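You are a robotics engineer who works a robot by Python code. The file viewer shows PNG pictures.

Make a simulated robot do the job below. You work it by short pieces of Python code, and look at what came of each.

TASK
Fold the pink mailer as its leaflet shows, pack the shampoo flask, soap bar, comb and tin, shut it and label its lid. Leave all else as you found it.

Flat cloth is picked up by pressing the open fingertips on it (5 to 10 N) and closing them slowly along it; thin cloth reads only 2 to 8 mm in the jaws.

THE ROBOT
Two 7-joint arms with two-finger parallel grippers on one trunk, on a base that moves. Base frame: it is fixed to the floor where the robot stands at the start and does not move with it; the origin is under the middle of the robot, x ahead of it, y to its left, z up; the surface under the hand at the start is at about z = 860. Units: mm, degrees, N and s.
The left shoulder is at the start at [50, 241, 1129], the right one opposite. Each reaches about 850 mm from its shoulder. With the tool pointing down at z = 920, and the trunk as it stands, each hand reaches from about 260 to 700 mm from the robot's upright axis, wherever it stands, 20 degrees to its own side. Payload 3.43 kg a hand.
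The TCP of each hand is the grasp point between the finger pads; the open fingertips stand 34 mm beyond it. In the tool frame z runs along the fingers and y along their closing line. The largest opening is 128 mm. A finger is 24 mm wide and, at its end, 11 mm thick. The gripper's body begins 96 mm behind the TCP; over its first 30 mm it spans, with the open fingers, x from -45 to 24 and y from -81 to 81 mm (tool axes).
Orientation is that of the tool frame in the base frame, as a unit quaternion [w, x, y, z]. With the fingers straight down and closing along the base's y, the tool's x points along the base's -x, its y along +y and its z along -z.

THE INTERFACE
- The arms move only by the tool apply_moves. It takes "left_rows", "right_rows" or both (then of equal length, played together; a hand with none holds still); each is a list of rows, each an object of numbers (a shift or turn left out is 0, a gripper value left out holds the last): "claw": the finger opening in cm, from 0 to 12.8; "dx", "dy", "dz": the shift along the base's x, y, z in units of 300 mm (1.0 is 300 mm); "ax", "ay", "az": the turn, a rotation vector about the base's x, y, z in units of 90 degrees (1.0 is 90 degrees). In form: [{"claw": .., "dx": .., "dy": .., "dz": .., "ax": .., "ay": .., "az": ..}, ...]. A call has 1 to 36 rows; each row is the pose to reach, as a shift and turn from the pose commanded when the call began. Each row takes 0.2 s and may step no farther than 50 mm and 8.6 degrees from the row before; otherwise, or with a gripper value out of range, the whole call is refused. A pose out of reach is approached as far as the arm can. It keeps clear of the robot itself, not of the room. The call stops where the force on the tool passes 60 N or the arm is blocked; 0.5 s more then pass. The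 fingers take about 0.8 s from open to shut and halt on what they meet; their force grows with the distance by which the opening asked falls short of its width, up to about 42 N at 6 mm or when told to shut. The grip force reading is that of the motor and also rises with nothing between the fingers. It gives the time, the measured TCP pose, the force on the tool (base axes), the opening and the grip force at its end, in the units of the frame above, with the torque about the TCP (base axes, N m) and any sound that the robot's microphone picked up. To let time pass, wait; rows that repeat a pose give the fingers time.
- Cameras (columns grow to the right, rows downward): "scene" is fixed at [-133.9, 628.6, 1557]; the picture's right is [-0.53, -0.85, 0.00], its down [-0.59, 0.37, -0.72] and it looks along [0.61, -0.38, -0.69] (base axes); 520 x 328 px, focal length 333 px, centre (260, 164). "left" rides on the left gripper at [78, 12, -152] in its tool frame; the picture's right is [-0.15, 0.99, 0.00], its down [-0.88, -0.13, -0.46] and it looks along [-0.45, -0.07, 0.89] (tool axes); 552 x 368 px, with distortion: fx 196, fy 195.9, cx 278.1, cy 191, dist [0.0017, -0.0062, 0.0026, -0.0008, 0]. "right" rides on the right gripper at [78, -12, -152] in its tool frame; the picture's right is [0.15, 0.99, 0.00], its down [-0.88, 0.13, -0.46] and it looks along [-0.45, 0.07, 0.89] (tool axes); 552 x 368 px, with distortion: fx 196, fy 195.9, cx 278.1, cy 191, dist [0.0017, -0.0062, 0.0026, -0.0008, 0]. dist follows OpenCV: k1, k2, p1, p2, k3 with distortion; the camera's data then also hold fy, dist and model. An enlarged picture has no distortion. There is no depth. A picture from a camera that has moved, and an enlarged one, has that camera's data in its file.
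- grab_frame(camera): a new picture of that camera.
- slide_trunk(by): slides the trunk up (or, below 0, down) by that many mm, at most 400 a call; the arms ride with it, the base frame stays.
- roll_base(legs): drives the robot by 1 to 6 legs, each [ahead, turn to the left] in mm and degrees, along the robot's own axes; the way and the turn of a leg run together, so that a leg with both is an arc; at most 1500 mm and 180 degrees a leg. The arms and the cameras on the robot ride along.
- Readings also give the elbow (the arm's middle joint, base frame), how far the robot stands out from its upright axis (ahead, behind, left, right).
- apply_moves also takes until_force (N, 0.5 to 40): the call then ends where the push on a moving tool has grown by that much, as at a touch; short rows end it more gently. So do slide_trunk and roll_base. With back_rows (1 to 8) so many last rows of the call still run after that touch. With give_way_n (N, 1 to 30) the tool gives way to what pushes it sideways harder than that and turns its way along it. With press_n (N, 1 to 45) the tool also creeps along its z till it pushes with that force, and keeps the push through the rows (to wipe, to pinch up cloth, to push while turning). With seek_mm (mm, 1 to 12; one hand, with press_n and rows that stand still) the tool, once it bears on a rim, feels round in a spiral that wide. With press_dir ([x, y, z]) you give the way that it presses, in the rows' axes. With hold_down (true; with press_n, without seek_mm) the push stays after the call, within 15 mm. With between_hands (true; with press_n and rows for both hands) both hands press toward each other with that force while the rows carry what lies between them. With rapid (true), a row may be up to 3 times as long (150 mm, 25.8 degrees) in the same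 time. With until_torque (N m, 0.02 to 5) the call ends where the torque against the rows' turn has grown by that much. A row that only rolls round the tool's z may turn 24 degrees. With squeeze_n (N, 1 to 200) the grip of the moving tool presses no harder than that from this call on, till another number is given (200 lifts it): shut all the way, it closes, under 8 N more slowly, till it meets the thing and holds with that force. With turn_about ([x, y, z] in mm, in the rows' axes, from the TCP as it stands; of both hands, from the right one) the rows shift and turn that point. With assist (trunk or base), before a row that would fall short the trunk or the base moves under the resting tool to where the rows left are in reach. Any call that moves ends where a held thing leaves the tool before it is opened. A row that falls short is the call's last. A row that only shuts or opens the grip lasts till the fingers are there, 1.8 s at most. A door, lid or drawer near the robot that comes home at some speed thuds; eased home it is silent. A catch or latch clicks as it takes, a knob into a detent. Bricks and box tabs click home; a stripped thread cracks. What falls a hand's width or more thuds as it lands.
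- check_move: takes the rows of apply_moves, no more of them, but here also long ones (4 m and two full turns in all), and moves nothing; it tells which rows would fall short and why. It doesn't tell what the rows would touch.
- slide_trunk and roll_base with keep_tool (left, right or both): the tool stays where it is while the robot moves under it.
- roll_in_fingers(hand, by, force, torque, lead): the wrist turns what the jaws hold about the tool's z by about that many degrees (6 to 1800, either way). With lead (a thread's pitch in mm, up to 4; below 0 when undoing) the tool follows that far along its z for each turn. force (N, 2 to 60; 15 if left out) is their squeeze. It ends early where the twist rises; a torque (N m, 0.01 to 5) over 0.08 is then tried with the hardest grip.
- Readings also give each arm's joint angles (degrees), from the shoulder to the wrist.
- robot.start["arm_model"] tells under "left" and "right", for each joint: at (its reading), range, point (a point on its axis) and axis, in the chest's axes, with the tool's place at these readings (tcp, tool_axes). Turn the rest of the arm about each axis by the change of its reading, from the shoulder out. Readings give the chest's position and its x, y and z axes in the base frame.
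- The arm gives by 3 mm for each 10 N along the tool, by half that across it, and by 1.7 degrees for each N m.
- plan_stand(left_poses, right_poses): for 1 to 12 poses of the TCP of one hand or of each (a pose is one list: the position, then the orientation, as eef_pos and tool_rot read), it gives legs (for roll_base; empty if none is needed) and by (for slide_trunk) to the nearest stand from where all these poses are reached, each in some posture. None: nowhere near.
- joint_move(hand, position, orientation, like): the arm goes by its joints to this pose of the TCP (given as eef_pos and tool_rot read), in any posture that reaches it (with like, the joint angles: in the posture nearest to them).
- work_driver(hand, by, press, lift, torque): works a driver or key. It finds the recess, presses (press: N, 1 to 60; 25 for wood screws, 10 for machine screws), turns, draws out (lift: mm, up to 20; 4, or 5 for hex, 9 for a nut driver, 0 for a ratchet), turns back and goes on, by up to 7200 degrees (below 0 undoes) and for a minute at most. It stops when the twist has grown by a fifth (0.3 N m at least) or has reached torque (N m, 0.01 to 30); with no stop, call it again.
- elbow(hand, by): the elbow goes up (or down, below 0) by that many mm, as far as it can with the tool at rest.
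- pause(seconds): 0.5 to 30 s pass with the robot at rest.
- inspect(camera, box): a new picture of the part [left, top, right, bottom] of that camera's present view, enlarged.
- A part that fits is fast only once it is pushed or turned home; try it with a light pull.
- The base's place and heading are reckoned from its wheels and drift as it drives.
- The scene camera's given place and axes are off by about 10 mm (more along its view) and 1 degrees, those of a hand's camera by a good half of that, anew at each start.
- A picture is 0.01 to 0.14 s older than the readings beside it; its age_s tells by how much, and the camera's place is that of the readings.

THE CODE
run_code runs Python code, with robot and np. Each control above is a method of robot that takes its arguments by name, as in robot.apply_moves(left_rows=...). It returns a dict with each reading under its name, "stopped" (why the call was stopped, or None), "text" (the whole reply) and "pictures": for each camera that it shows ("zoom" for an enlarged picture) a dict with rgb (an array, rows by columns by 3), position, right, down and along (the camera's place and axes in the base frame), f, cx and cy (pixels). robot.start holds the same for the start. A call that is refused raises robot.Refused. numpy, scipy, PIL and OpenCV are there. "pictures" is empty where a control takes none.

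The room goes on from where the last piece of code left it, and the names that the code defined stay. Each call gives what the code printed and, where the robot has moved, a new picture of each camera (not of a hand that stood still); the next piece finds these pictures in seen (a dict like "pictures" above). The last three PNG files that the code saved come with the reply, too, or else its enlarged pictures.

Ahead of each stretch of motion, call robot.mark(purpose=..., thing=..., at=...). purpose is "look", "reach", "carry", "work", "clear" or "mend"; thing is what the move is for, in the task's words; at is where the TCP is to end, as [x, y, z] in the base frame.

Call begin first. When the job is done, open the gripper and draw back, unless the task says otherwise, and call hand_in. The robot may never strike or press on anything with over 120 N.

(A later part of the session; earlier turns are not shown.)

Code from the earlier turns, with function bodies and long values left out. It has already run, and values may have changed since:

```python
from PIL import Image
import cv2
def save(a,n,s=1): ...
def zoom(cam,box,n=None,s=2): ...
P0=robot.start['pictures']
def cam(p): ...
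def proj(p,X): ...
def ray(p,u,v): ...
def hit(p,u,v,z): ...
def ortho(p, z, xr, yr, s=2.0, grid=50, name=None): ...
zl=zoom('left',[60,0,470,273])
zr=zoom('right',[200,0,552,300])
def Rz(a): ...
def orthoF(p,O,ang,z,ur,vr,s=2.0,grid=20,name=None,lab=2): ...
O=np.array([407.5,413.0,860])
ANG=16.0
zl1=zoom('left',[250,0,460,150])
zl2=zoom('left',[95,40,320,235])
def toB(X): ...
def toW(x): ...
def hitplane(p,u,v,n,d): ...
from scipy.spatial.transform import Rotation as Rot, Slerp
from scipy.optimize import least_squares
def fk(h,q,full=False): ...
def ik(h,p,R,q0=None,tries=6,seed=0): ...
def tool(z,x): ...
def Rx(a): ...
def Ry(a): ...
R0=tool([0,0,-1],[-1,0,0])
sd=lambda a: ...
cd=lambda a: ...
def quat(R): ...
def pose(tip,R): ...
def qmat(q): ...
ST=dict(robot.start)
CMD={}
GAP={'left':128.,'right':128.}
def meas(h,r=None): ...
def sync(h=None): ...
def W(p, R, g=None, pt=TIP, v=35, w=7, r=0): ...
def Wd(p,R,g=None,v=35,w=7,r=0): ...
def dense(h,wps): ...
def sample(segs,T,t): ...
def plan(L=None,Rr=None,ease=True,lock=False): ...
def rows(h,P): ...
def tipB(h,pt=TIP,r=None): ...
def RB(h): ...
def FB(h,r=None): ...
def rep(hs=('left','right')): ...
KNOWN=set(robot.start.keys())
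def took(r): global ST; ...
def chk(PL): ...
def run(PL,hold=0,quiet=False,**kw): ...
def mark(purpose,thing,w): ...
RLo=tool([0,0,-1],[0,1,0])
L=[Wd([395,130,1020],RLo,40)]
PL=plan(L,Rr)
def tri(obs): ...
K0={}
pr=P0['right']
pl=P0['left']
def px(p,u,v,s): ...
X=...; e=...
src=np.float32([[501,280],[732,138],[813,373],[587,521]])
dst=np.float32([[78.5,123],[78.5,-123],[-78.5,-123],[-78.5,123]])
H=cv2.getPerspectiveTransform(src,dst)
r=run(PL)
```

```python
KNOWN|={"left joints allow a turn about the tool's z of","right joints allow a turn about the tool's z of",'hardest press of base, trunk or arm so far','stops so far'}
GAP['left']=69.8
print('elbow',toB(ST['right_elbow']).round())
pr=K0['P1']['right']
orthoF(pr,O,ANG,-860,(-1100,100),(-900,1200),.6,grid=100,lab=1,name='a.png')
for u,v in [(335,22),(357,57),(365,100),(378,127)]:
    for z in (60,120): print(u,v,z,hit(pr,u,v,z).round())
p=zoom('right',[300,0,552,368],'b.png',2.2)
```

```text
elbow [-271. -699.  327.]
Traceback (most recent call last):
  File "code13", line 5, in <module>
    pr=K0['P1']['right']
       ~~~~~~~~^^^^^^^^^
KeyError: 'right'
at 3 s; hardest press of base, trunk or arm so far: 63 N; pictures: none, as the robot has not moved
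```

```python
def grab(c): return robot.grab_frame(camera=c)['pictures'][c]
pr=grab('right'); K0['P1']={'right':pr,'left':grab('left'),'scene':grab('scene')}
orthoF(pr,O,ANG,-860,(-1100,100),(-900,1200),.6,grid=100,lab=1,name='a.png')
for u,v in [(335,22),(357,57),(365,100),(378,127)]:
    for z in (60,120): print(u,v,z,hit(pr,u,v,z).round())
p=zoom('right',[300,0,552,368],'b.png',2.2)
```

```text
335 22 60 [  55. -234.   60.]
335 22 120 [  74. -228.  120.]
357 57 60 [ 26. -58.  60.]
357 57 120 [ 47. -62. 120.]
365 100 60 [ 66. 138.  60.]
365 100 120 [ 85. 124. 120.]
378 127 60 [ 58. 303.  60.]
378 127 120 [ 77. 280. 120.]
at 3 s; hardest press of base, trunk or arm so far: 63 N; pictures: a.png, b.png
```

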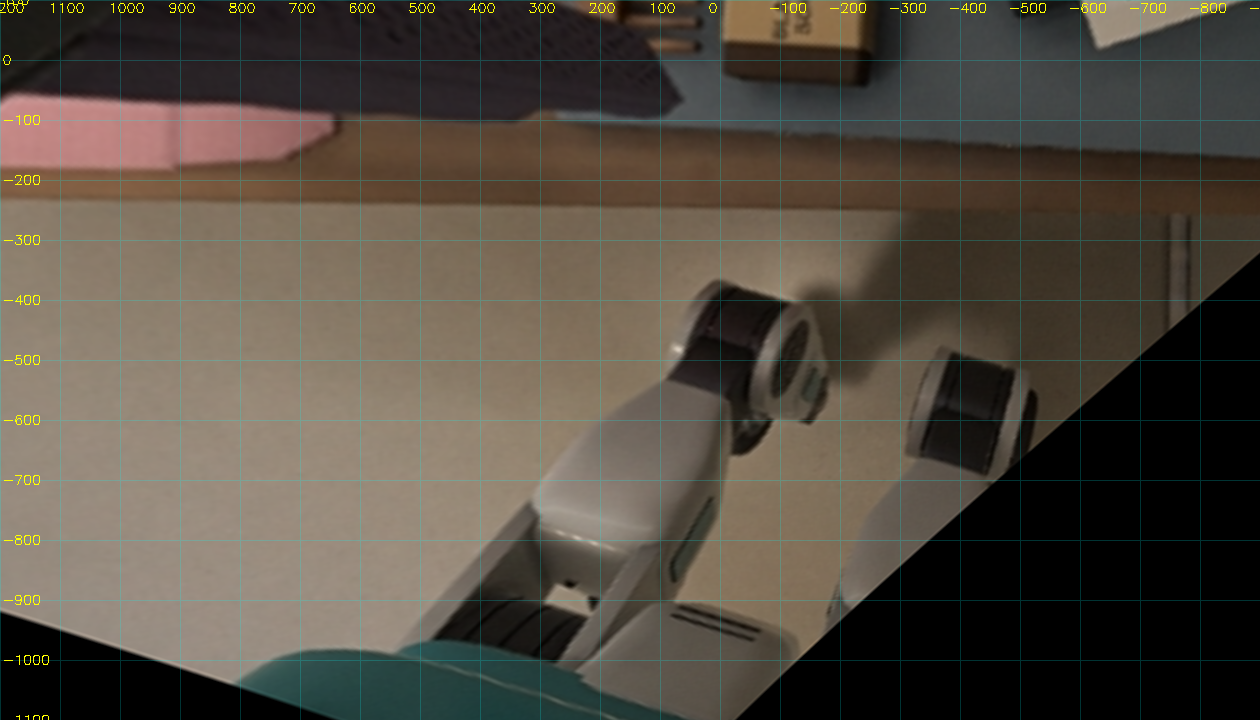

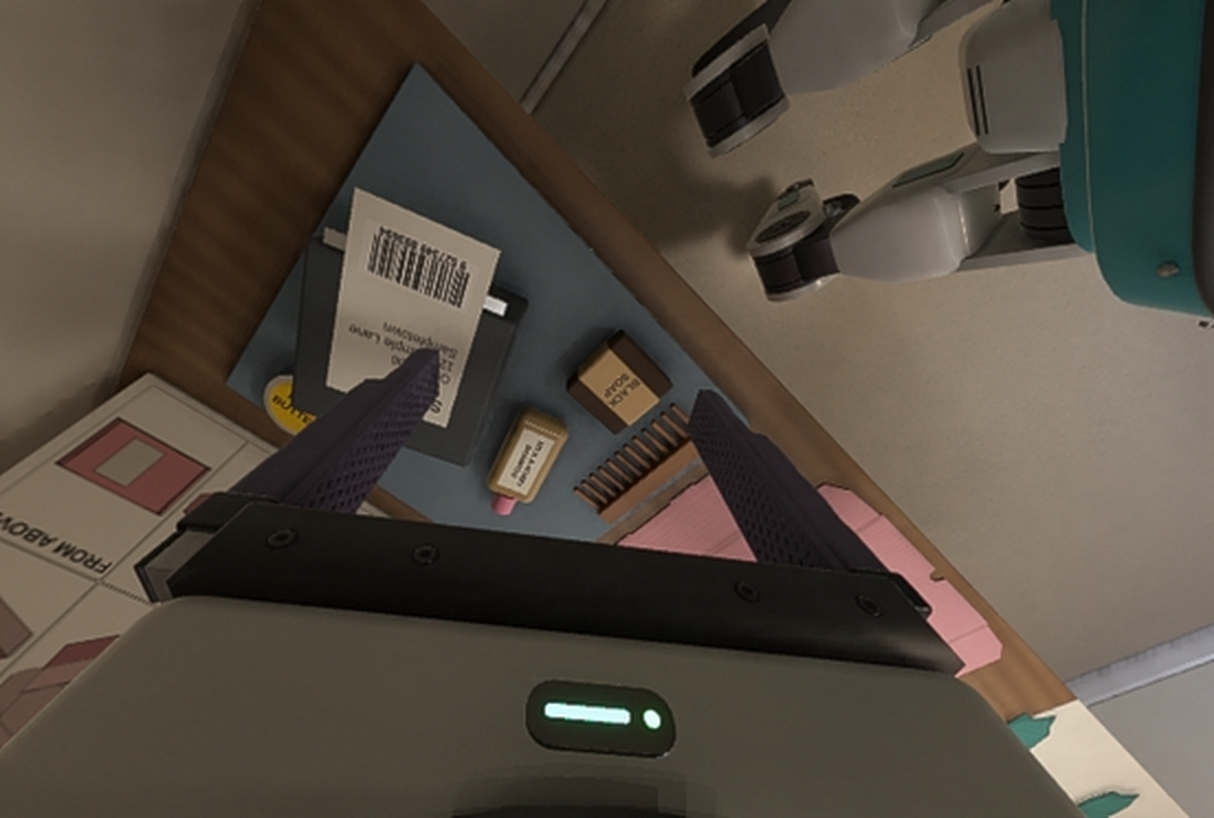

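```python
mark('reach','pink mailer',toW([-42,268,180]))
r=robot.roll_base(legs=[[-200,0],[0,66],[228,0],[100,-50]]); took(r); sync(); print(r['text'])
print(toB(list(ST['robot x, y, heading'][:2])+[860]))
```

```text
t: 11.3
left_eef_pos: [286.1, 665.9, 1042.5]
left_tool_rot: [-0.002, 0.259, 0.966, 0.002]
left_force: [0.3, 0.2, -0.4]
left_ft_torque: [0.02, -0.01, -0.02]
left_finger_gap: 69.8
left_gripper_force: 0.1
left_joint angles: [-34.4, 131.0, 45.5, 105.8, 122.3, -84.6, -5.5]
left_elbow: [9.0, 775.2, 1295.1]
right_eef_pos: [421.3, 342.6, 1024.9]
right_tool_rot: [0.002, -0.537, 0.843, -0.006]
right_force: [-0.6, 0.5, 0.2]
right_ft_torque: [0.0, 0.02, -0.01]
right_finger_gap: 128.0
right_gripper_force: 0.0
right_joint angles: [101.2, 21.0, -80.6, 90.4, 100.2, -103.5, 23.0]
right_elbow: [391.7, 52.9, 1188.1]
trunk travel left (down, up): [-299.0, 102.0]
robot x, y, heading: [-30.5, 274.6, 16.8]
stands out: [523.0, 280.0, 540.0, 397.0]
chest position: [-32.5, 275.8, 1127.8]
chest axes: [[0.9579, 0.2871, -0.0002], [-0.2871, 0.9579, 0.0002], [0.0003, -0.0001, 1.0]]
hardest press of base, trunk or arm so far: 63 N
stops so far: 1
[-459.18083287  -12.30945687    0.        ]
at 11 s; hardest press of base, trunk or arm so far: 63 N; pictures: scene, right, left
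```

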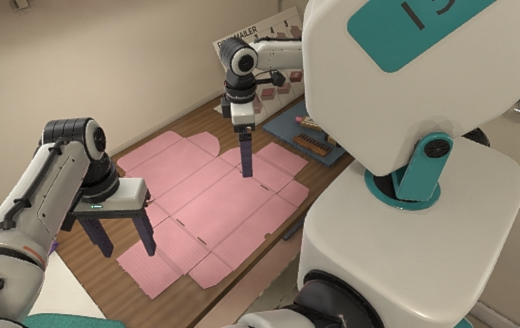

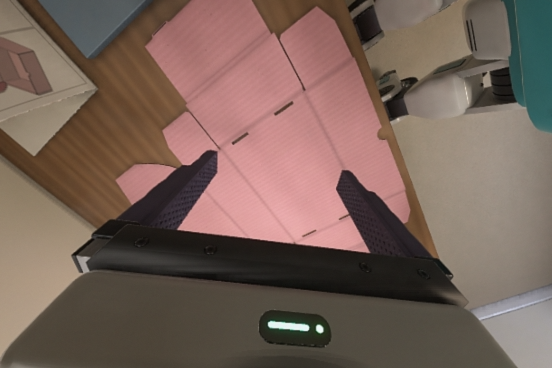

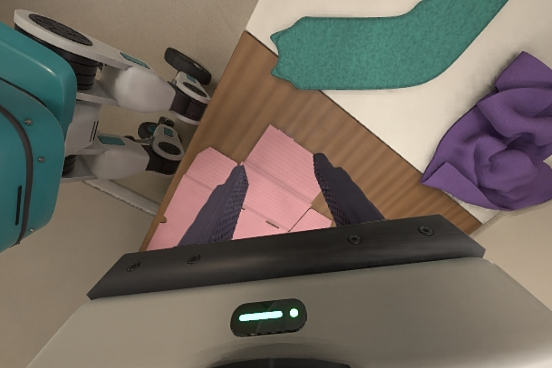

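```python
from scipy.ndimage import map_coordinates, gaussian_filter
TOOLCAM={}
for h in ('left','right'):
    p,R=meas(h); g=grab(h); C,Rc=cam(g); TOOLCAM[h]=((C-p)@R, Rc@R); print(h,TOOLCAM[h][0].round(1),TOOLCAM[h][1].round(3))
# views: (picture, hand, stand)
V=[(zl1,'left',0),(zl2,'left',0),(zl,'left',0),(P0['left'],'left',0),(zr,'right',0),(P0['right'],'right',0),(K0['P1']['left'],'left',1),(K0['P1']['right'],'right',1)]
zr1=zoom('right',[130,0,430,250]); zr2=zoom('right',[100,90,330,250]); zl3=zoom('left',[130,105,370,265])
V+=[(zr1,'right',2),(zr2,'right',2),(zl3,'left',2)]
# fingertips
fl=zoom('left',[215,135,350,225],'a.png',2.4); fr=zoom('right',[185,125,375,225],'b.png',2.4)
def draw(p,polys,s=2.4,name=None,col=(0,255,0),im=None):
    if im is None: im=np.ascontiguousarray(np.array(Image.fromarray(p['rgb']).resize((int(p['rgb'].shape[1]*s),int(p['rgb'].shape[0]*s)),Image.LANCZOS)))
    C,R=cam(p)
    for P in polys:
        P=np.asarray(P,float); Q=np.concatenate([np.linspace(a,b,12) for a,b in zip(P[:-1],P[1:])])
        ok=((Q-C)@R[2])>0.25*np.linalg.norm(Q-C,axis=1); uv=(proj(p,Q)+.5)*s-.5
        for i in range(len(Q)-1):
            if ok[i] and ok[i+1] and np.abs(uv[i:i+2]).max()<5000: cv2.line(im,tuple((uv[i]*16).round().astype(int).tolist()),tuple((uv[i+1]*16).round().astype(int).tolist()),col,1,cv2.LINE_AA,4)
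    if name: Image.fromarray(im).save(name)
    return im
def fingers(h):
    p,R=meas(h); g=ST[h+'_finger_gap']/2; out=[]
    for s in (1,-1):
        out.append([p+R@np.array(q) for q in [(12,s*g,-60),(12,s*g,34),(-12,s*g,34),(-12,s*g,-60)]])
        out.append([p+R@np.array(q) for q in [(12,s*g,34),(12,s*(g+11),34),(12,s*(g+11),0)]])
    return out
draw(fl,fingers('left'),name='a.png'); draw(fr,fingers('right'),name='b.png')
orthoF(zr1,O,ANG,2,(-190,190),(-300,200),2.6,name='c.png');
```

```text
left [  76.2   11.9 -152.9] [[-0.147  0.989 -0.001]
 [-0.881 -0.131 -0.455]
 [-0.45  -0.066  0.89 ]]
right [  79.7  -11.  -151.9] [[ 0.145  0.989 -0.   ]
 [-0.879  0.129 -0.458]
 [-0.454  0.067  0.889]]
at 11 s; hardest press of base, trunk or arm so far: 63 N; pictures: a.png, b.png, c.png
```

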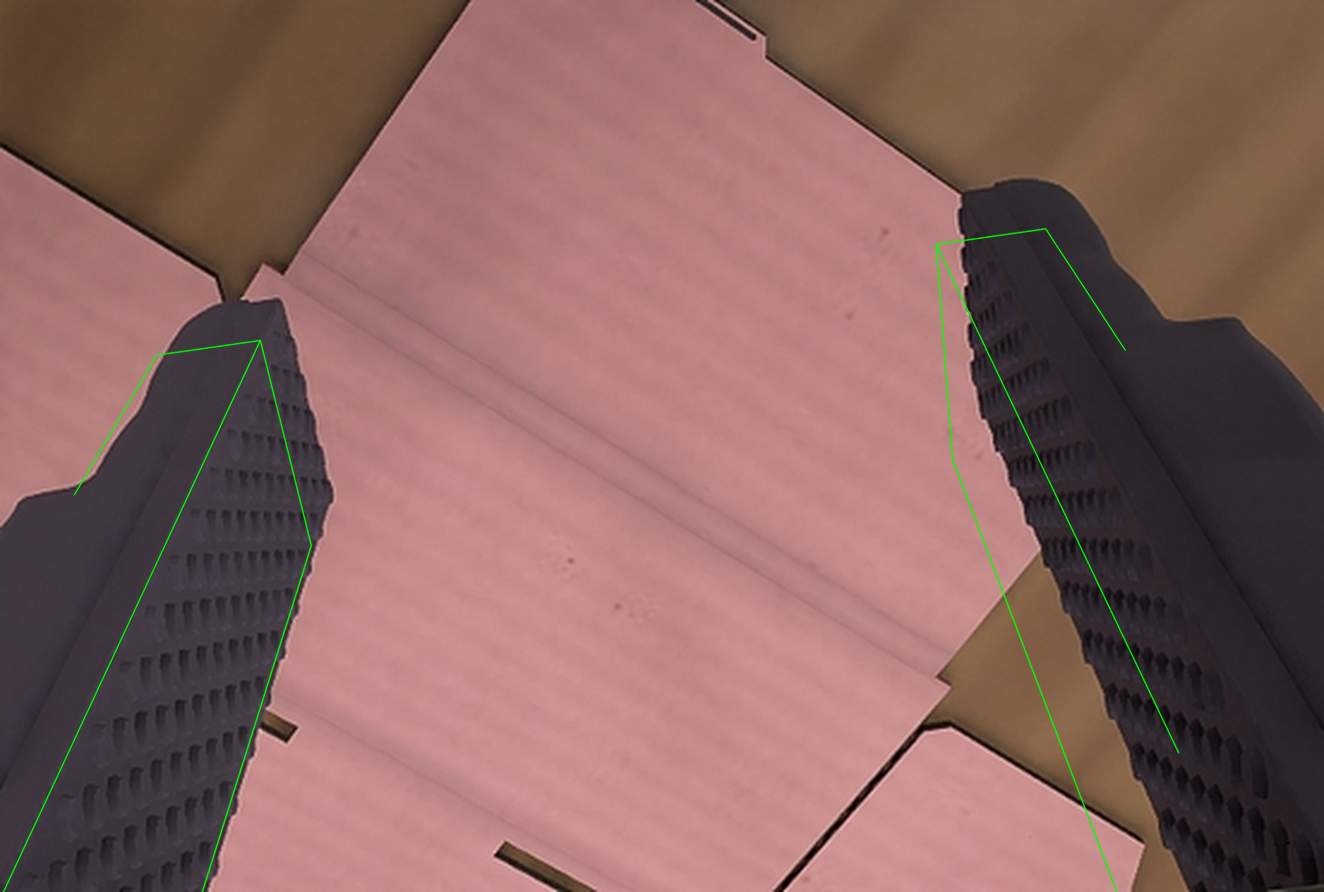

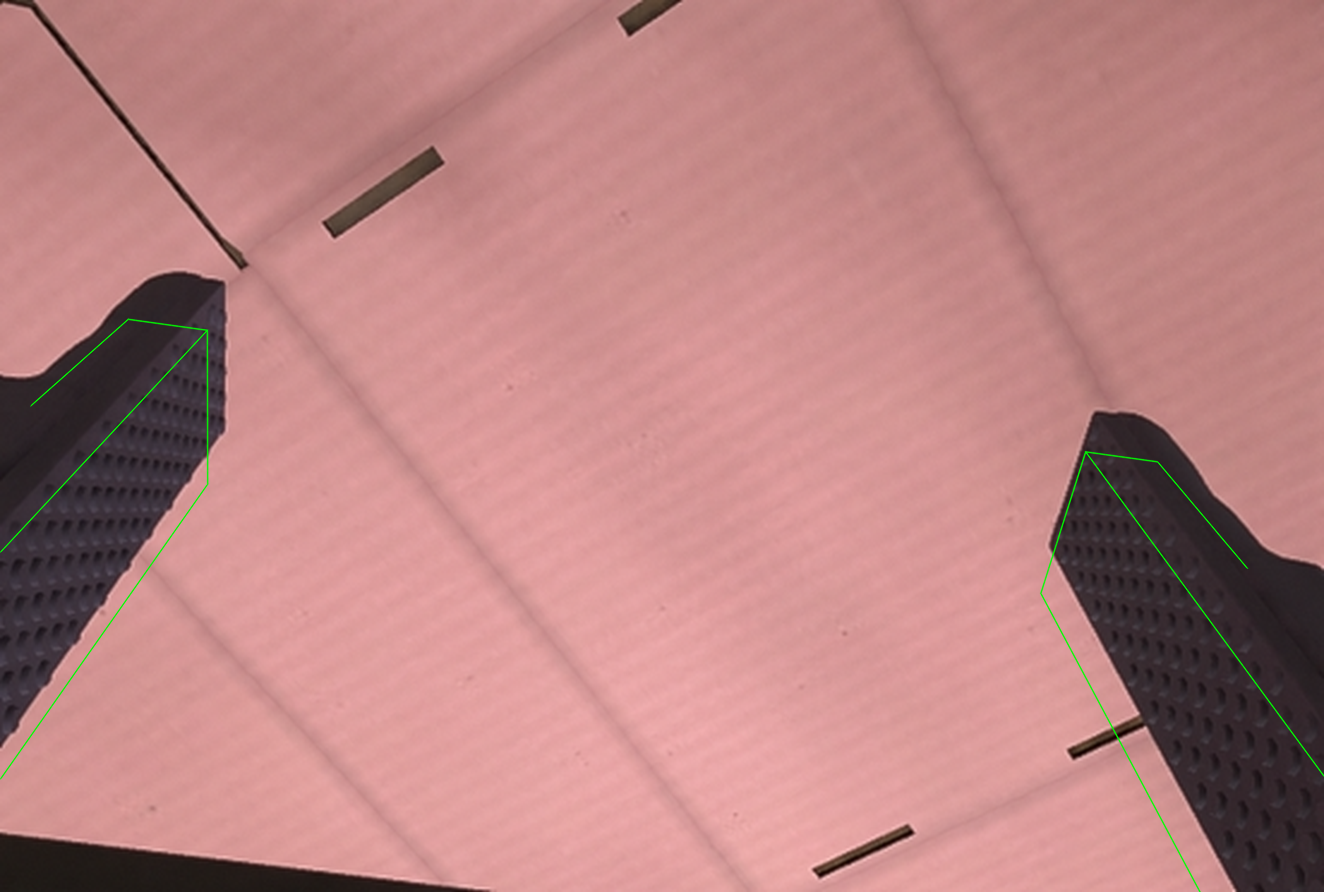

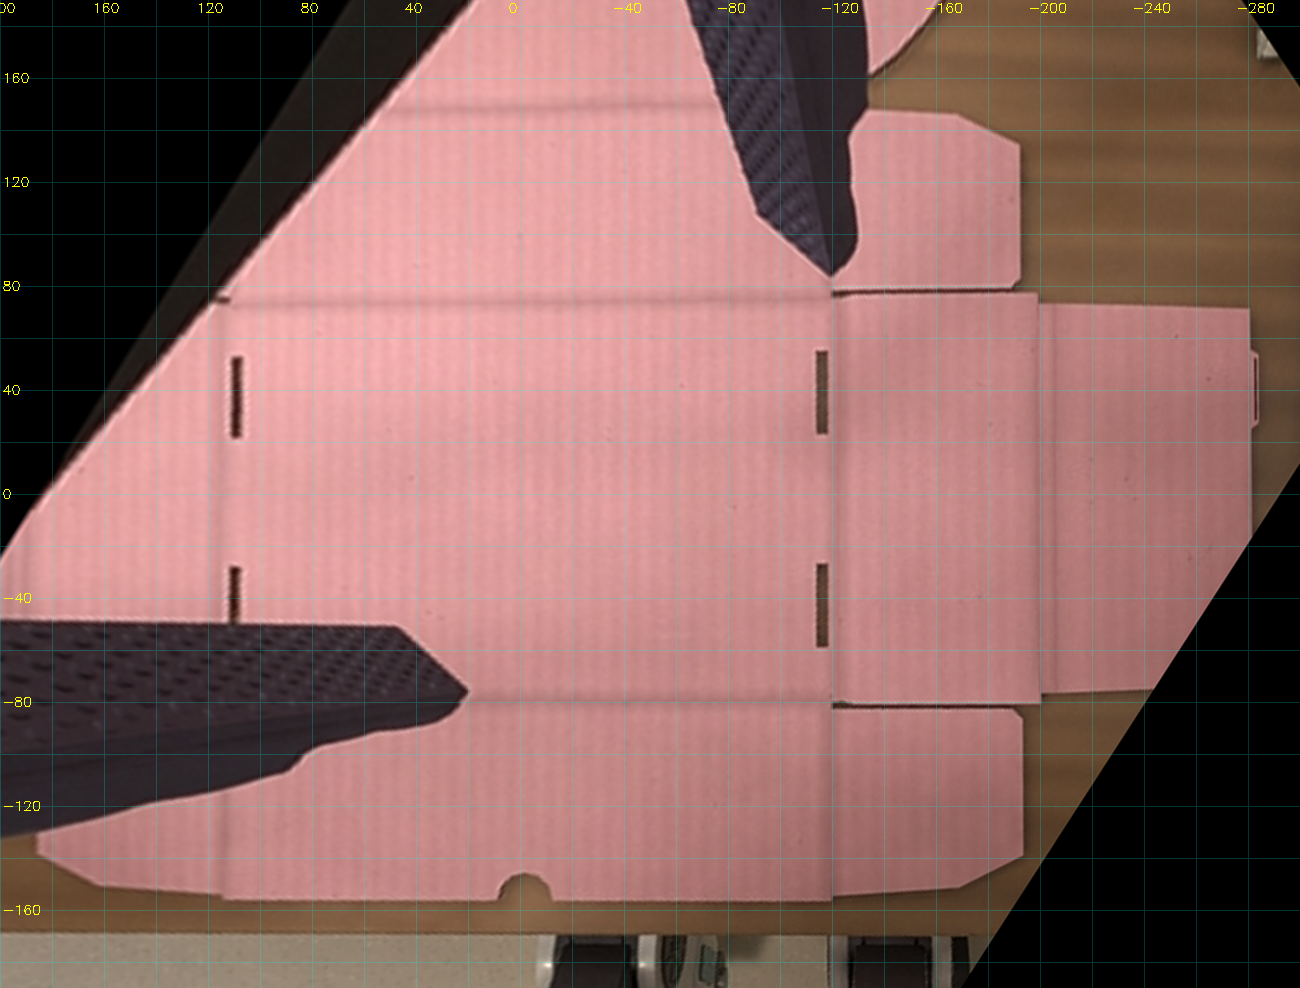

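```python
DIM0=dict(fw=154.,ear=192.5,iw=281.,iw0=75.,iw1=71.5,s0=113.,s1=118.,su0=25.,su1=57.,df=178.,tk=374.,tv=106.,slit=80.)
def edges(d):
    E=[]  # (a,b,outward normal) pink inside
    for s in (1,-1):
        E.append(((-d['fw'],s*18),(-d['fw'],s*112),(-1,0)))
        for t in (1,-1):
            E.append(((t*89,s*d['ear']),(t*131,s*d['ear']),(0,s)))
            E.append(((t*d['iw0'],s*208),(t*d['iw1'],s*277),(t,0)))
            E.append(((t*60,s*d['iw']),(t*68,s*d['iw']),(0,s)))
            E.append(((t*29,s*d['s0']),(t*53,s*d['s0']),(0,s)))
            E.append(((t*29,s*d['s1']),(t*53,s*d['s1']),(0,-s)))
            E.append(((t*d['su0'],s*115),(t*d['su0'],s*116),(t,0)))
            E.append(((t*d['su1'],s*115),(t*d['su1'],s*116),(-t,0)))
        E.append(((-22,s*d['iw']),(22,s*d['iw']),(0,s)))
        E.append(((226,s*d['df']),(266,s*d['df']),(0,s)))
        E.append(((310,s*d['tv']),(350,s*d['tv']),(0,s)))
    E.append(((d['tk'],-80),(d['tk'],80),(1,0)))
    P=[];N=[]
    for a,b,n in E:
        for f in np.linspace(0,1,6): P.append(np.array(a)*(1-f)+np.array(b)*f); N.append(n)
    return np.array(P),np.array(N,float)
def toolR(p,h): # tool rotation from the camera's axes
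    return cam(p)[1].T@TOOLCAM[h][1]
def corr(p,h,c):
    q=dict(p); C,Rc=cam(p); q['position']=C+c[:3]@Rc
    R2=Rot.from_rotvec(np.radians(c[3:6])).as_matrix()@Rc
    q['right'],q['down'],q['along']=R2; return q
def pink(im):
    f=im.astype(float)+8; return gaussian_filter((f[...,2]/f[...,1]),.5), gaussian_filter(f[...,0],.5)
def ispink(im,uv):
    c=np.stack([map_coordinates(im[...,i].astype(float),[uv[:,1],uv[:,0]],order=1) for i in range(3)],-1)+1
    return (c[:,0]/c[:,1]>1.25)&(c[:,2]/c[:,1]>.88)&(c[:,0]>95), c
def w3(P,b): return np.c_[P,np.zeros(len(P))]@Rz(b[2]).T+[b[0],b[1],b[3]]
keys=list(DIM0)
def unpack(x): return {'left':x[0:6],'right':x[6:12]},[np.r_[x[13+3*i:16+3*i],x[12]] for i in range(3)],dict(zip(keys,x[22:22+len(keys)])),x[-1]
x0=np.r_[np.zeros(12),862,[407.5,413,16]*3,[DIM0[k] for k in keys],0.]
FO={'left':[(fl,1,12,962,194),(fl,-1,12,278,299),(fl,-1,-12,332,495)],'right':[(fr,-1,12,224,282),(fr,1,12,1095,412),(fr,-1,-12,225,430),(fr,1,-12,1050,545)]}
FP={h:(meas(h),ST[h+'_finger_gap']/2) for h in FO}
def detect(x,rng_):
    cs,bs,d,_=unpack(x); P,N=edges(d); OB=[]
    for vi,(p,h,st) in enumerate(V):
        q=corr(p,h,cs[h]); im=p['rgb']; red=gaussian_filter(im[...,0].astype(float)+im[...,2],.4)
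        ts=np.arange(-rng_,rng_+.01,.25)
        for i in range(len(P)):
            X=w3(P[i]+ts[:,None]*N[i],bs[st]); C,Rc=cam(q)
            if ((X-C)@Rc[2]).min()<100: continue
            uv=proj(q,X)
            if uv.min()<3 or uv[:,0].max()>im.shape[1]-4 or uv[:,1].max()>im.shape[0]-4: continue
            ok,c=ispink(im,uv)
            if ((c[:,2]>c[:,1]*1.02)&(c[:,0]<c[:,1]*1.25)).any(): continue
            val=map_coordinates(red,[uv[:,1],uv[:,0]],order=3,prefilter=False); g=-np.gradient(val); k=np.argmax(g)
            if k<5 or k>len(ts)-4 or not ok[max(k-8,0)] or val[max(k-8,0)]-val[k:].min()<60: continue
            OB.append((vi,i,uv[k]))
    return OB
def resid(x,OB):
    cs,bs,d,fx=unpack(x); P,N=edges(d); out=[]
    for vi,(p,h,st) in enumerate(V):
        o=[(i,uv) for j,i,uv in OB if j==vi]
        if not o: continue
        idx=np.array([a for a,b in o]); uv=np.array([b for a,b in o]); q=corr(p,h,cs[h])
        a=proj(q,w3(P[idx],bs[st])); T=np.c_[-N[idx,1],N[idx,0]]; t=proj(q,w3(P[idx]+T,bs[st]))-a; t/=np.linalg.norm(t,axis=1)[:,None]
        e=(uv-a); out.append((e[:,0]*t[:,1]-e[:,1]*t[:,0])/p['f']*350/3)
    for h,L_ in FO.items():
        (pp,R),g=FP[h]
        for p,s,xx,u,v in L_: out.append((proj(corr(p,h,cs[h]),pp+R@np.array([xx*.97+fx,s*g,34]))-((np.array([u,v])+.5)/2.4-.5))/p['f']*200/1.5)
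    out.append(np.r_[x[0:3]/5,x[3:6]/.6,x[6:9]/5,x[9:12]/.6,(x[12]-862)/3,(x[22:-1]-x0[22:-1])/4,x[-1]/3,(x[16:19]-x[13:16])/[3,3,.3]])
    return np.concatenate(out)
x=x0.copy()
for rg in (9,6,4,3.5):
    OB=detect(x,rg); s=least_squares(resid,x,args=(OB,),loss='soft_l1',f_scale=.3); x=s.x; print(len(OB),np.bincount([o[0] for o in OB]),np.sqrt(np.mean(s.fun[:len(OB)]**2))*3)
cs,bs,d,fx=unpack(x); print({k:v.round(2) for k,v in cs.items()},[b.round(2) for b in bs],{k:round(v,1) for k,v in d.items()},fx)
```

```text
863 [ 72 119 154 153  38  38  65  13 119  73  19] 0.5674922631019066
1033 [ 73 124 156 153  97  84  94  11 137  85  19] 0.31755841647689564
1046 [ 73 126 159 157  99  84  97  11 138  85  17] 0.2661877590071292
1047 [ 73 126 160 157 100  85  96  10 138  85  17] 0.26309961530281173
{'left': array([-2.01,  0.98, -1.73,  0.02,  0.26, -0.49]), 'right': array([-1.33, -1.74, -3.86,  1.37, -0.2 ,  0.57])} [array([407.46, 410.19,  15.85, 861.17]), array([405.85, 416.62,  15.83, 861.17]), array([407.17, 416.84,  16.79, 861.17])] {'fw': np.float64(156.2), 'ear': np.float64(194.0), 'iw': np.float64(282.8), 'iw0': np.float64(75.6), 'iw1': np.float64(73.2), 's0': np.float64(114.1), 's1': np.float64(118.6), 'su0': np.float64(25.4), 'su1': np.float64(57.9), 'df': np.float64(180.2), 'tk': np.float64(381.2), 'tv': np.float64(106.7), 'slit': np.float64(80.0)} 4.511652512121828
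at 11 s; hardest press of base, trunk or arm so far: 63 N; pictures: none, as the robot has not moved
```

```python
CS=cs; O=np.array([407.2,416.8,859.5]); ANG=16.8
def Z(h,box,n=None,s=2.4):
    p=zoom(h,box,n,s); return corr(p,h,CS[h]) if h in CS else p
def G(h):
    p=grab(h); return corr(p,h,CS[h]) if h in CS else p
orthoF(corr(zr1,'right',CS['right']),O,ANG,1.7,(-170,170),(-300,-60),3.6,grid=10,name='a.png')
orthoF(corr(K0['P1']['left'],'left',CS['left']),[bs[1][0],bs[1][1],859.5],bs[1][2],1.7,(60,420),(-200,200),3,grid=10,name='b.png')
# scene camera: fit its pose to the blank in this frame
V_=V; zs1=zoom('scene',[105,120,320,305])
def fit_scene():
    c=np.zeros(6); P,N=edges(d); im=zs1['rgb']; red=gaussian_filter(im[...,0].astype(float)+im[...,2],.4); b=np.r_[O[:2],ANG,O[2]+1.7]
    for rg in (16,10,6,4):
        q=corr(zs1,'scene',c); ts=np.arange(-rg,rg+.01,.25); idx=[];UV=[]
        for i in range(len(P)):
            if abs(abs(P[i,1])-116)<4 and abs(P[i,0])<60 and rg>5: continue
            uv=proj(q,w3(P[i]+ts[:,None]*N[i],b))
            if uv.min()<3 or uv[:,0].max()>im.shape[1]-4 or uv[:,1].max()>im.shape[0]-4: continue
            ok,cc=ispink(im,uv)
            if ((cc[:,2]>cc[:,1]*1.02)&(cc[:,0]<cc[:,1]*1.25)).any(): continue
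            val=map_coordinates(red,[uv[:,1],uv[:,0]],order=3,prefilter=False); k=np.argmax(-np.gradient(val))
            if k<5 or k>len(ts)-4 or not ok[max(k-10,0)] or val[max(k-8,0)]-val[k:].min()<60: continue
            idx.append(i);UV.append(uv[k])
        idx=np.array(idx);UV=np.array(UV)
        def f(c):
            q=corr(zs1,'scene',c); a=proj(q,w3(P[idx],b)); t=proj(q,w3(P[idx]+np.c_[-N[idx,1],N[idx,0]],b))-a; t/=np.linalg.norm(t,axis=1)[:,None]; e=UV-a
            return np.r_[(e[:,0]*t[:,1]-e[:,1]*t[:,0])/3,c[:3]/15,c[3:]/1.5]
        s=least_squares(f,c,loss='soft_l1',f_scale=.3); c=s.x; print(len(idx),np.sqrt(np.mean(s.fun[:-6]**2))*3,c.round(2))
    return c
CS['scene']=fit_scene()
orthoF(corr(zs1,'scene',CS['scene']),O,ANG,1.7,(-190,420),(-300,310),2,name='c.png');
```

```text
90 0.7553255572964979 [ 5.25  2.38  0.35 -0.09  1.   -0.3 ]
107 0.10515806020084788 [ 6.23  2.24 -0.3  -0.09  1.06 -0.33]
107 0.10284799837859 [ 5.93  2.47 -0.23 -0.11  1.04 -0.33]
188 0.10215604621028189 [ 6.18  2.46 -0.41 -0.11  1.05 -0.32]
at 11 s; hardest press of base, trunk or arm so far: 63 N; pictures: a.png, b.png, c.png
```

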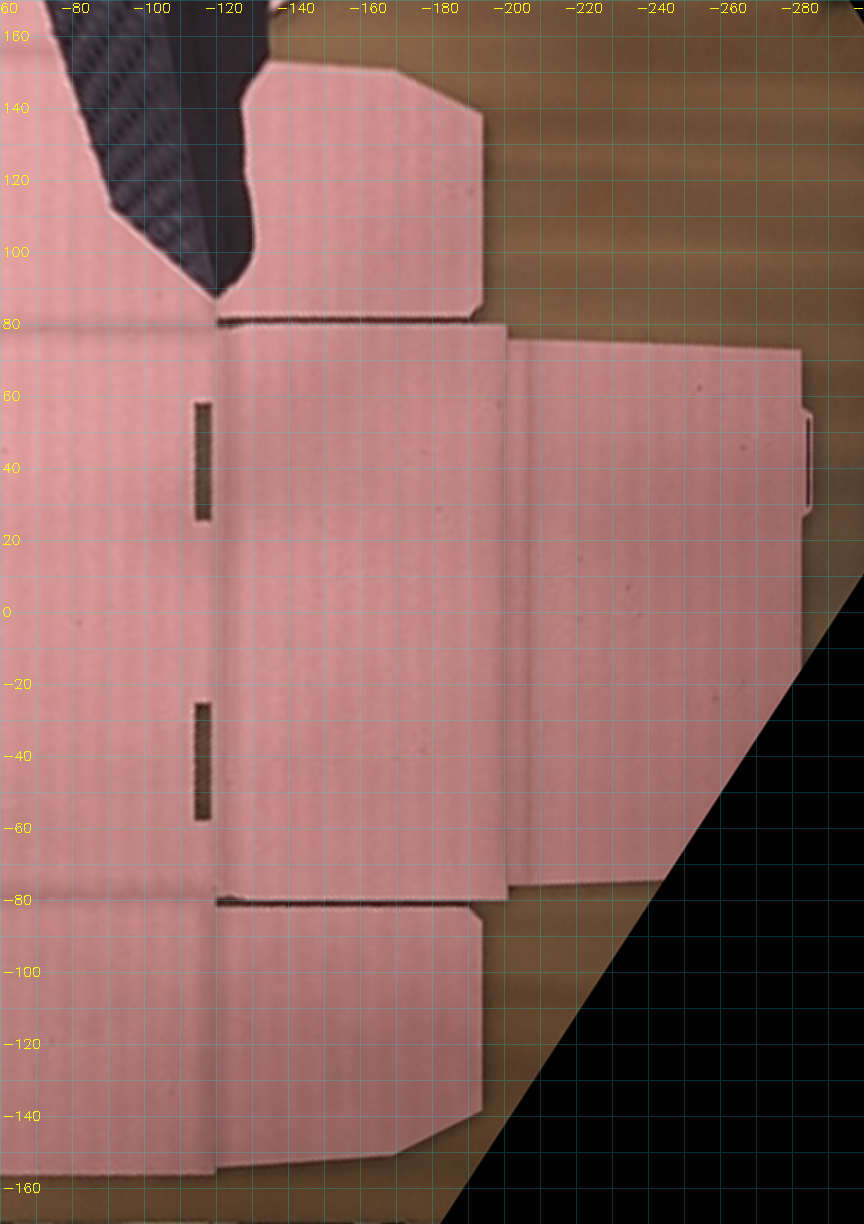

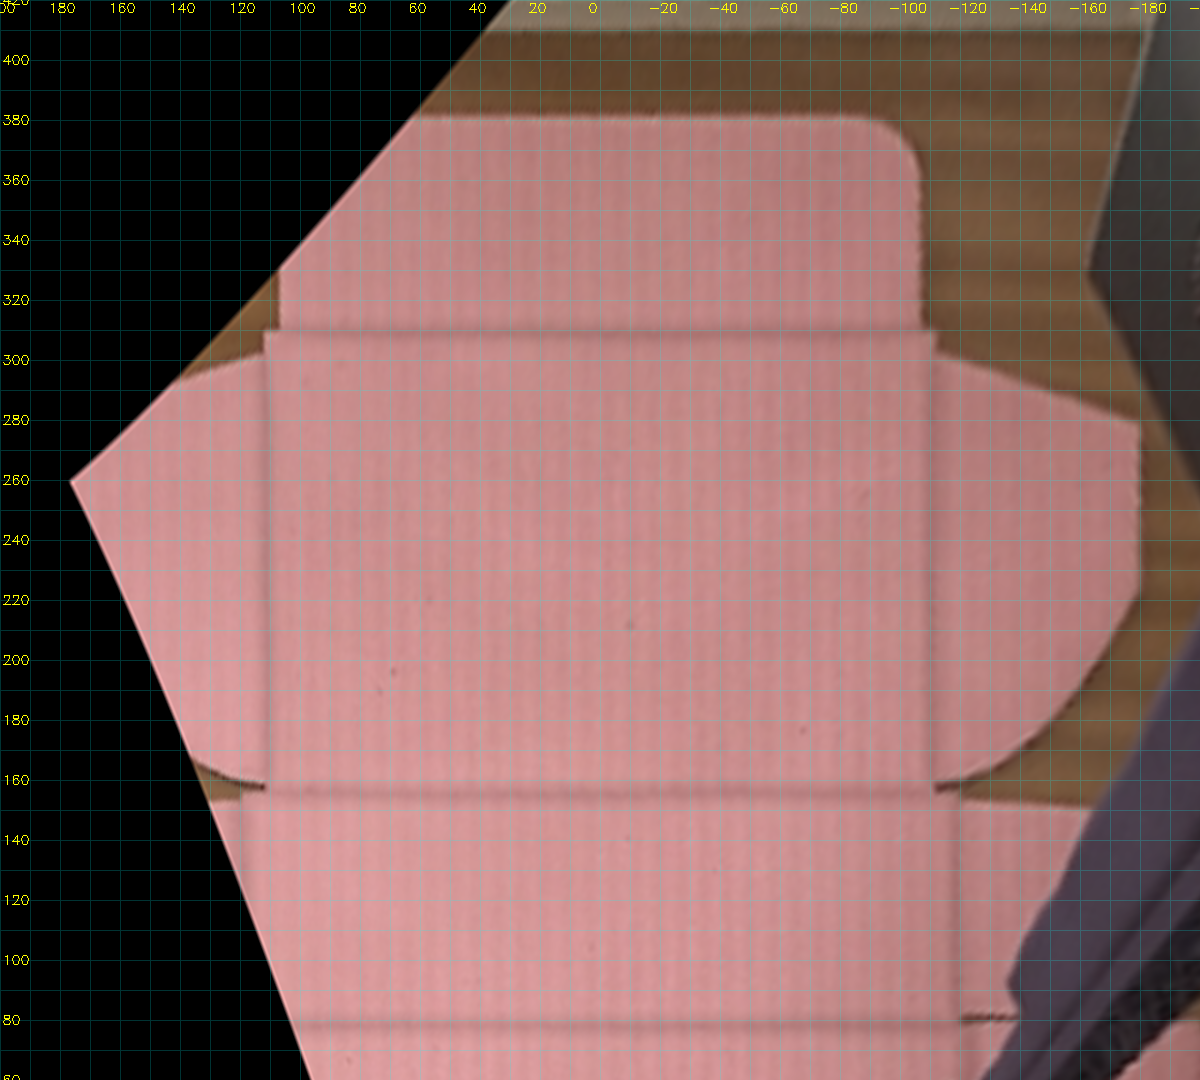

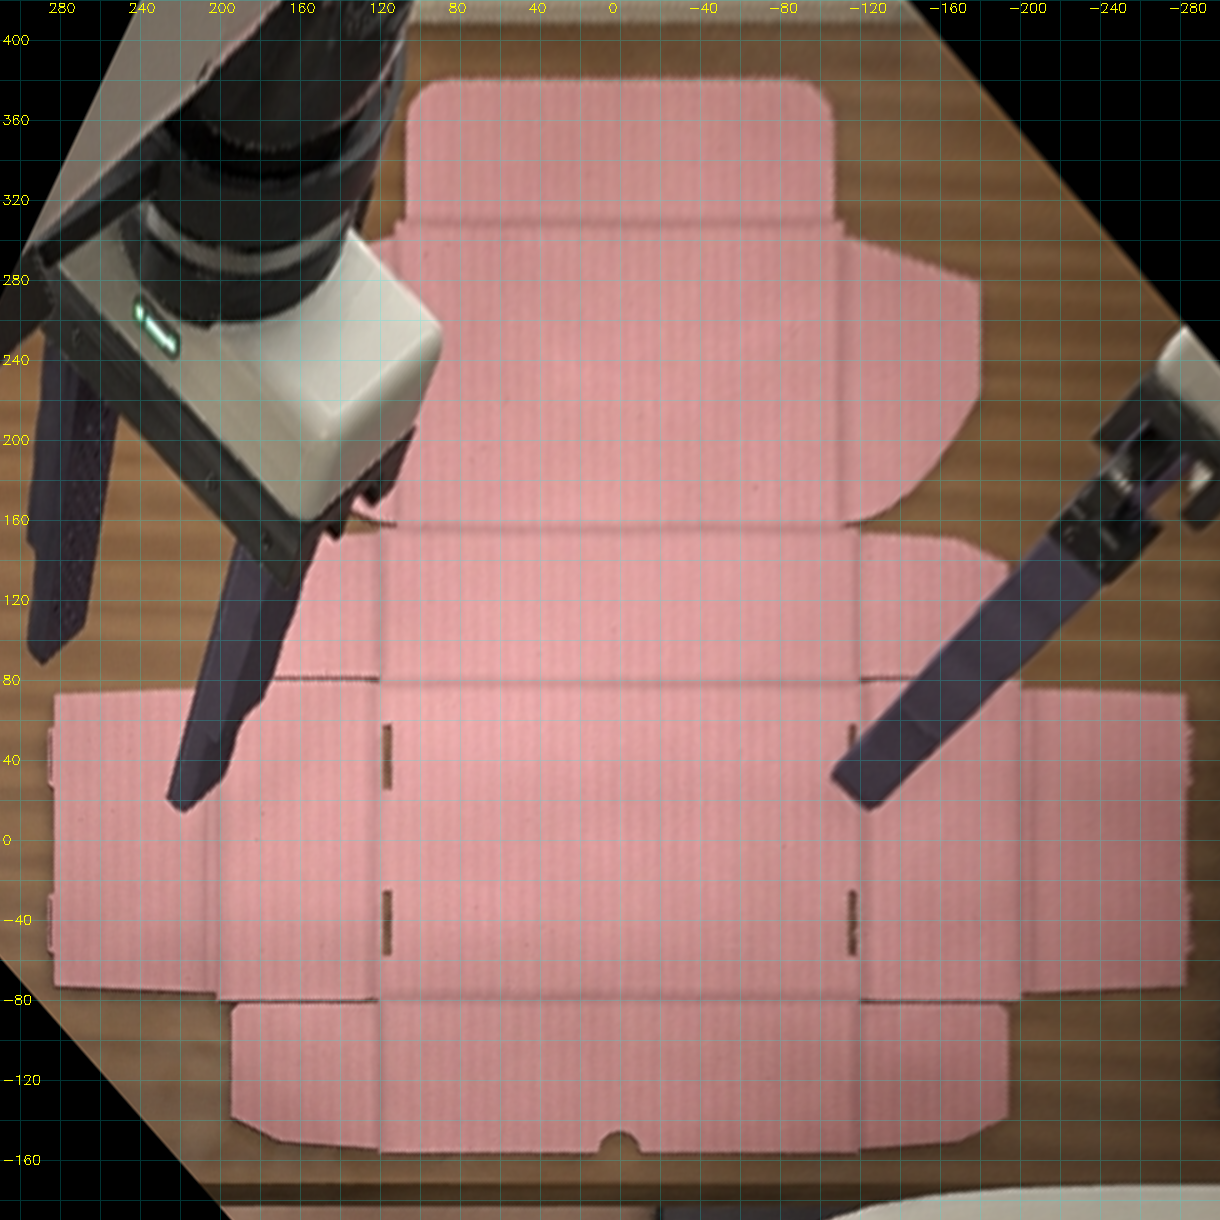

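```python
TH=1.6
def T(p=(0,0,0),R=np.eye(3)):
    M=np.eye(4); M[:3,:3]=R; M[:3,3]=p; return M
BX=dict(front=0,back=0,lid=0,tuck=0,eFL=0,eFR=0,eBL=0,eBR=0,dL=0,dR=0,oL=0,oR=0,tL=0,tR=0,iL=0,iR=0)
def frames(a):
    F={'floor':T((0,0,TH/2))}
    F['front']=F['floor']@T((-79,0,0),Ry(a['front'])); F['back']=F['floor']@T((79,0,0),Ry(-a['back']))
    F['lid']=F['back']@T((77,0,0),Ry(-a['lid'])); F['tuck']=F['lid']@T((153,0,0),Ry(-a['tuck']))
    for k,s in (('L',1),('R',-1)):
        F['eF'+k]=F['front']@T((0,s*119.3,0),Rx(s*a['eF'+k])); F['eB'+k]=F['back']@T((0,s*119.3,0),Rx(s*a['eB'+k]))
        F['d'+k]=F['lid']@T((0,s*112,0),Rx(s*a['d'+k]))
        F['o'+k]=F['floor']@T((0,s*122.5,0),Rx(s*a['o'+k])); F['t'+k]=F['o'+k]@T((0,s*78,0),Rx(s*a['t'+k])); F['i'+k]=F['t'+k]@T((0,s*6.2,0),Rx(s*a['i'+k]))
    return F
POLY={'floor':[(-79,-122.5),(79,-122.5),(79,122.5),(-79,122.5)],'front':[(0,-119.3),(-77.2,-119.3),(-77.2,119.3),(0,119.3)],'back':[(0,-119.3),(77,-119.3),(77,119.3),(0,119.3)],
'lid':[(0,-112),(153,-112),(153,112),(0,112)],'tuck':[(0,-106.7),(50,-106.7),(66,-101),(72,-87),(72,87),(66,101),(50,106.7),(0,106.7)]}
for k,s in (('L',1),('R',-1)):
    e=[(3,0),(3,71),(7,74.7),(59,74.7),(72,50),(75,0)]
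    POLY['eF'+k]=[(-a,s*b) for a,b in e]; POLY['eB'+k]=[(a,s*b) for a,b in e]
    POLY['d'+k]=[(a,s*b) for a,b in [(2,0),(5,12),(13,26),(27,41),(46,56),(68,68),(122,68),(146,0)]]
    POLY['o'+k]=[(-80,0),(-80,s*78),(80,s*78),(80,0)]; POLY['t'+k]=[(-76,0),(-76,s*6.2),(76,s*6.2),(76,0)]
    POLY['i'+k]=[(-75.7,0),(-73,s*76.1),(73,s*76.1),(75.7,0)]
def ppt(a,k,x,y,z=0): return (frames(a)[k]@[x,y,z,1])[:3]
def wire(a=None,ks=None):
    F=frames(a or BX); return [toW((np.array([[x,y,0,1] for x,y in P+P[:1]])@F[k].T)[:,:3]) for k,P in POLY.items() if ks is None or k in ks]
def ov(c,box,n,s=2.4,a=None,ks=None):
    p=Z(c,box); draw(p,wire(a,ks),s,n); return p
def chestinv(p,R):
    A=np.array(ST['chest axes']); return A@(p-np.array(ST['chest position'])),A@R
def elbowB(h,q): return toB(np.array(ST['chest position'])+fk(h,q,True)[2][3]@np.array(ST['chest axes']))
Rr=[W([-10,-62,45],R0,80,r=1.5),W([-10,-62,8],R0,80,v=20)]
PL=plan(None,Rr); chk(PL)
mark('reach','pink mailer',Rr[-1]); run(PL)
mark('work','pink mailer',W([-10,-62,1.6],R0))
r=run({'right':[(CMD['right'][0],CMD['right'][1],80)]*6},press_n=22,hold_down=True)
RF=Ry(-1.6)@RLo
padpt=lambda g,s: np.array([0,s*g/2,34.])
print('near finger side',(RF@padpt(128,1)).round(1),(RF@padpt(128,-1)).round(1))
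w=W([-160,100,75],RF,pt=padpt(128,1))
for s_ in (1,-1):
    w=W([-160,100,75],RF,pt=padpt(128,s_)); print(s_,toB(w['p']))
```

```text
10 rows: every row is in reach
t 13.8
 right: tip [-11.4 -63.4   6.2] z [ 0. -0. -1.] F [-0.2  0.5 -0.7] T [-0.01  0.    0.  ] gap 80.3 gf 0.1 err [-1.5 -1.3 -1.8] q [91, 21, -89, 95, 91, -91, 73]
 >> None {'left_mean force': [-0.2, 0.1, -0.1], 'right_mean force': [-1.05, -2.12, 15.23], 'right_still pressing with': 22}
t 15.1
 right: tip [-10.9 -63.1   3.9] z [ 0.01  0.   -1.  ] F [-3.1 -2.9 21.6] T [-0.12  0.19 -0.01] gap 79.8 gf 0.1 err [-0.5 -0.4  6.5] q [90, 21, -90, 94, 90, -90, 73]
near finger side [ 64.9   0.  -32.2] [-63.    0.  -35.8]
1 [-224.92438308  100.          107.19975903]
-1 [-96.97428835 100.         110.77372879]
at 15 s; hardest press of base, trunk or arm so far: 63 N; pictures: scene, right
```

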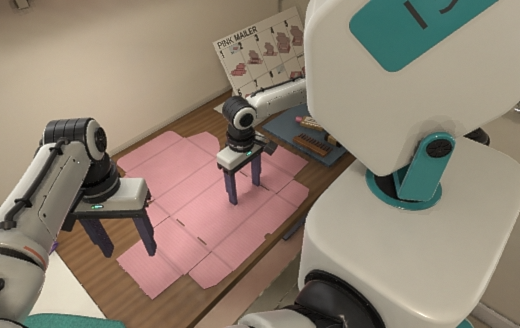

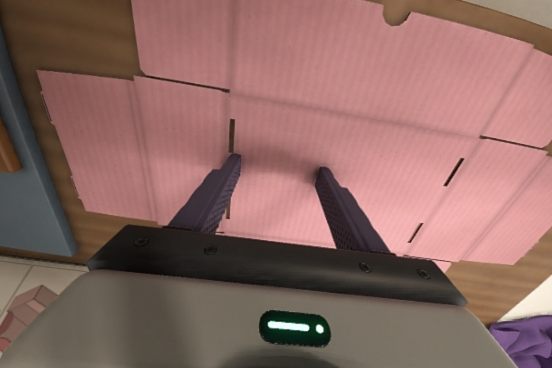

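```python
KNOWN|={'left_mean force','right_mean force'}
PN=padpt(128,-1)
w=W([-160,100,70],RF,pt=PN)
pc,Rc=chestinv(w['p'],w['R'])
e,q=ik('left',pc,Rc,q0=[105,35,-105,115,95,-85,-15],tries=1); print(e,q.round(),elbowB('left',q).round())
q0=np.array(ST['left_joint angles'])
for f in np.linspace(0,1,7):
    qq=q0+(q-q0)*f; Tt,A=fk('left',qq); print(toB(np.array(ST['chest position'])+(Tt+34*A[:,2])@np.array(ST['chest axes'])).round(),elbowB('left',qq).round())
```

```text
0.0003481689563484471 [111.  35. -98. 119. 105. -85.  -8.] [-164.  394.  361.]
[-44. 274. 148.] [-280.  458.  438.]
[-67. 372. 150.] [-369.  511.  401.]
[-84. 374. 111.] [-404.  539.  320.]
[-75. 293.  79.] [-369.  539.  244.]
[-73. 181.  77.] [-286.  512.  218.]
[-92. 102.  80.] [-202.  461.  263.]
[-96. 100.  72.] [-164.  394.  361.]
at 15 s; hardest press of base, trunk or arm so far: 63 N; pictures: none, as the robot has not moved
```

```python
mark('reach','front wall of the pink mailer',W([-160,100,2],RF,pt=PN))
r=robot.joint_move(hand='left',position=[float(a) for a in w['p']],orientation=quat(w['R']),like=[float(a) for a in q]); took(r)
CMD['left']=(w['p'],w['R']); rep()
L=[W([-161,100,9],RF,128,pt=PN,v=22)]
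run(plan(L)); print('pad',tipB('left',PN).round(1))
p=Z('left',[150,100,400,260]); draw(p,wire()+fingers('left'),name='a.png')
```

```text
>> None {'right_still pressing with': 22}
 left: tip [-96.2 100.   71.3] z [ 0.03  0.   -1.  ] F [0.1 0.1 0.2] T [-0.02 -0.01  0.01] gap 69.8 gf 0.2 err [-0.3 -0.  -0.5] q [108, 35, -95, 119, 104, -87, -7]
 right: tip [-10.8 -63.1   3.9] z [ 0.01  0.   -1.  ] F [-3.  -3.5 21.5] T [-0.08  0.17  0.01] gap 79.8 gf 0.1 err [-0.4 -0.4  6.5] q [90, 21, -89, 94, 90, -91, 73]
 >> None {'right_still pressing with': 22}
t 23.9
 left: tip [-97.7 100.1  11.6] z [ 0.03 -0.   -1.  ] F [-0.4  0.4 -0.2] T [ 0.01 -0.02  0.02] gap 128.1 gf 0.0 err [-0.7  0.2  0.8] q [102, 35, -101, 121, 95, -81, -5]
pad [-161.7  100.1    9.8]
at 24 s; hardest press of base, trunk or arm so far: 63 N; pictures: scene, left, a.png
```

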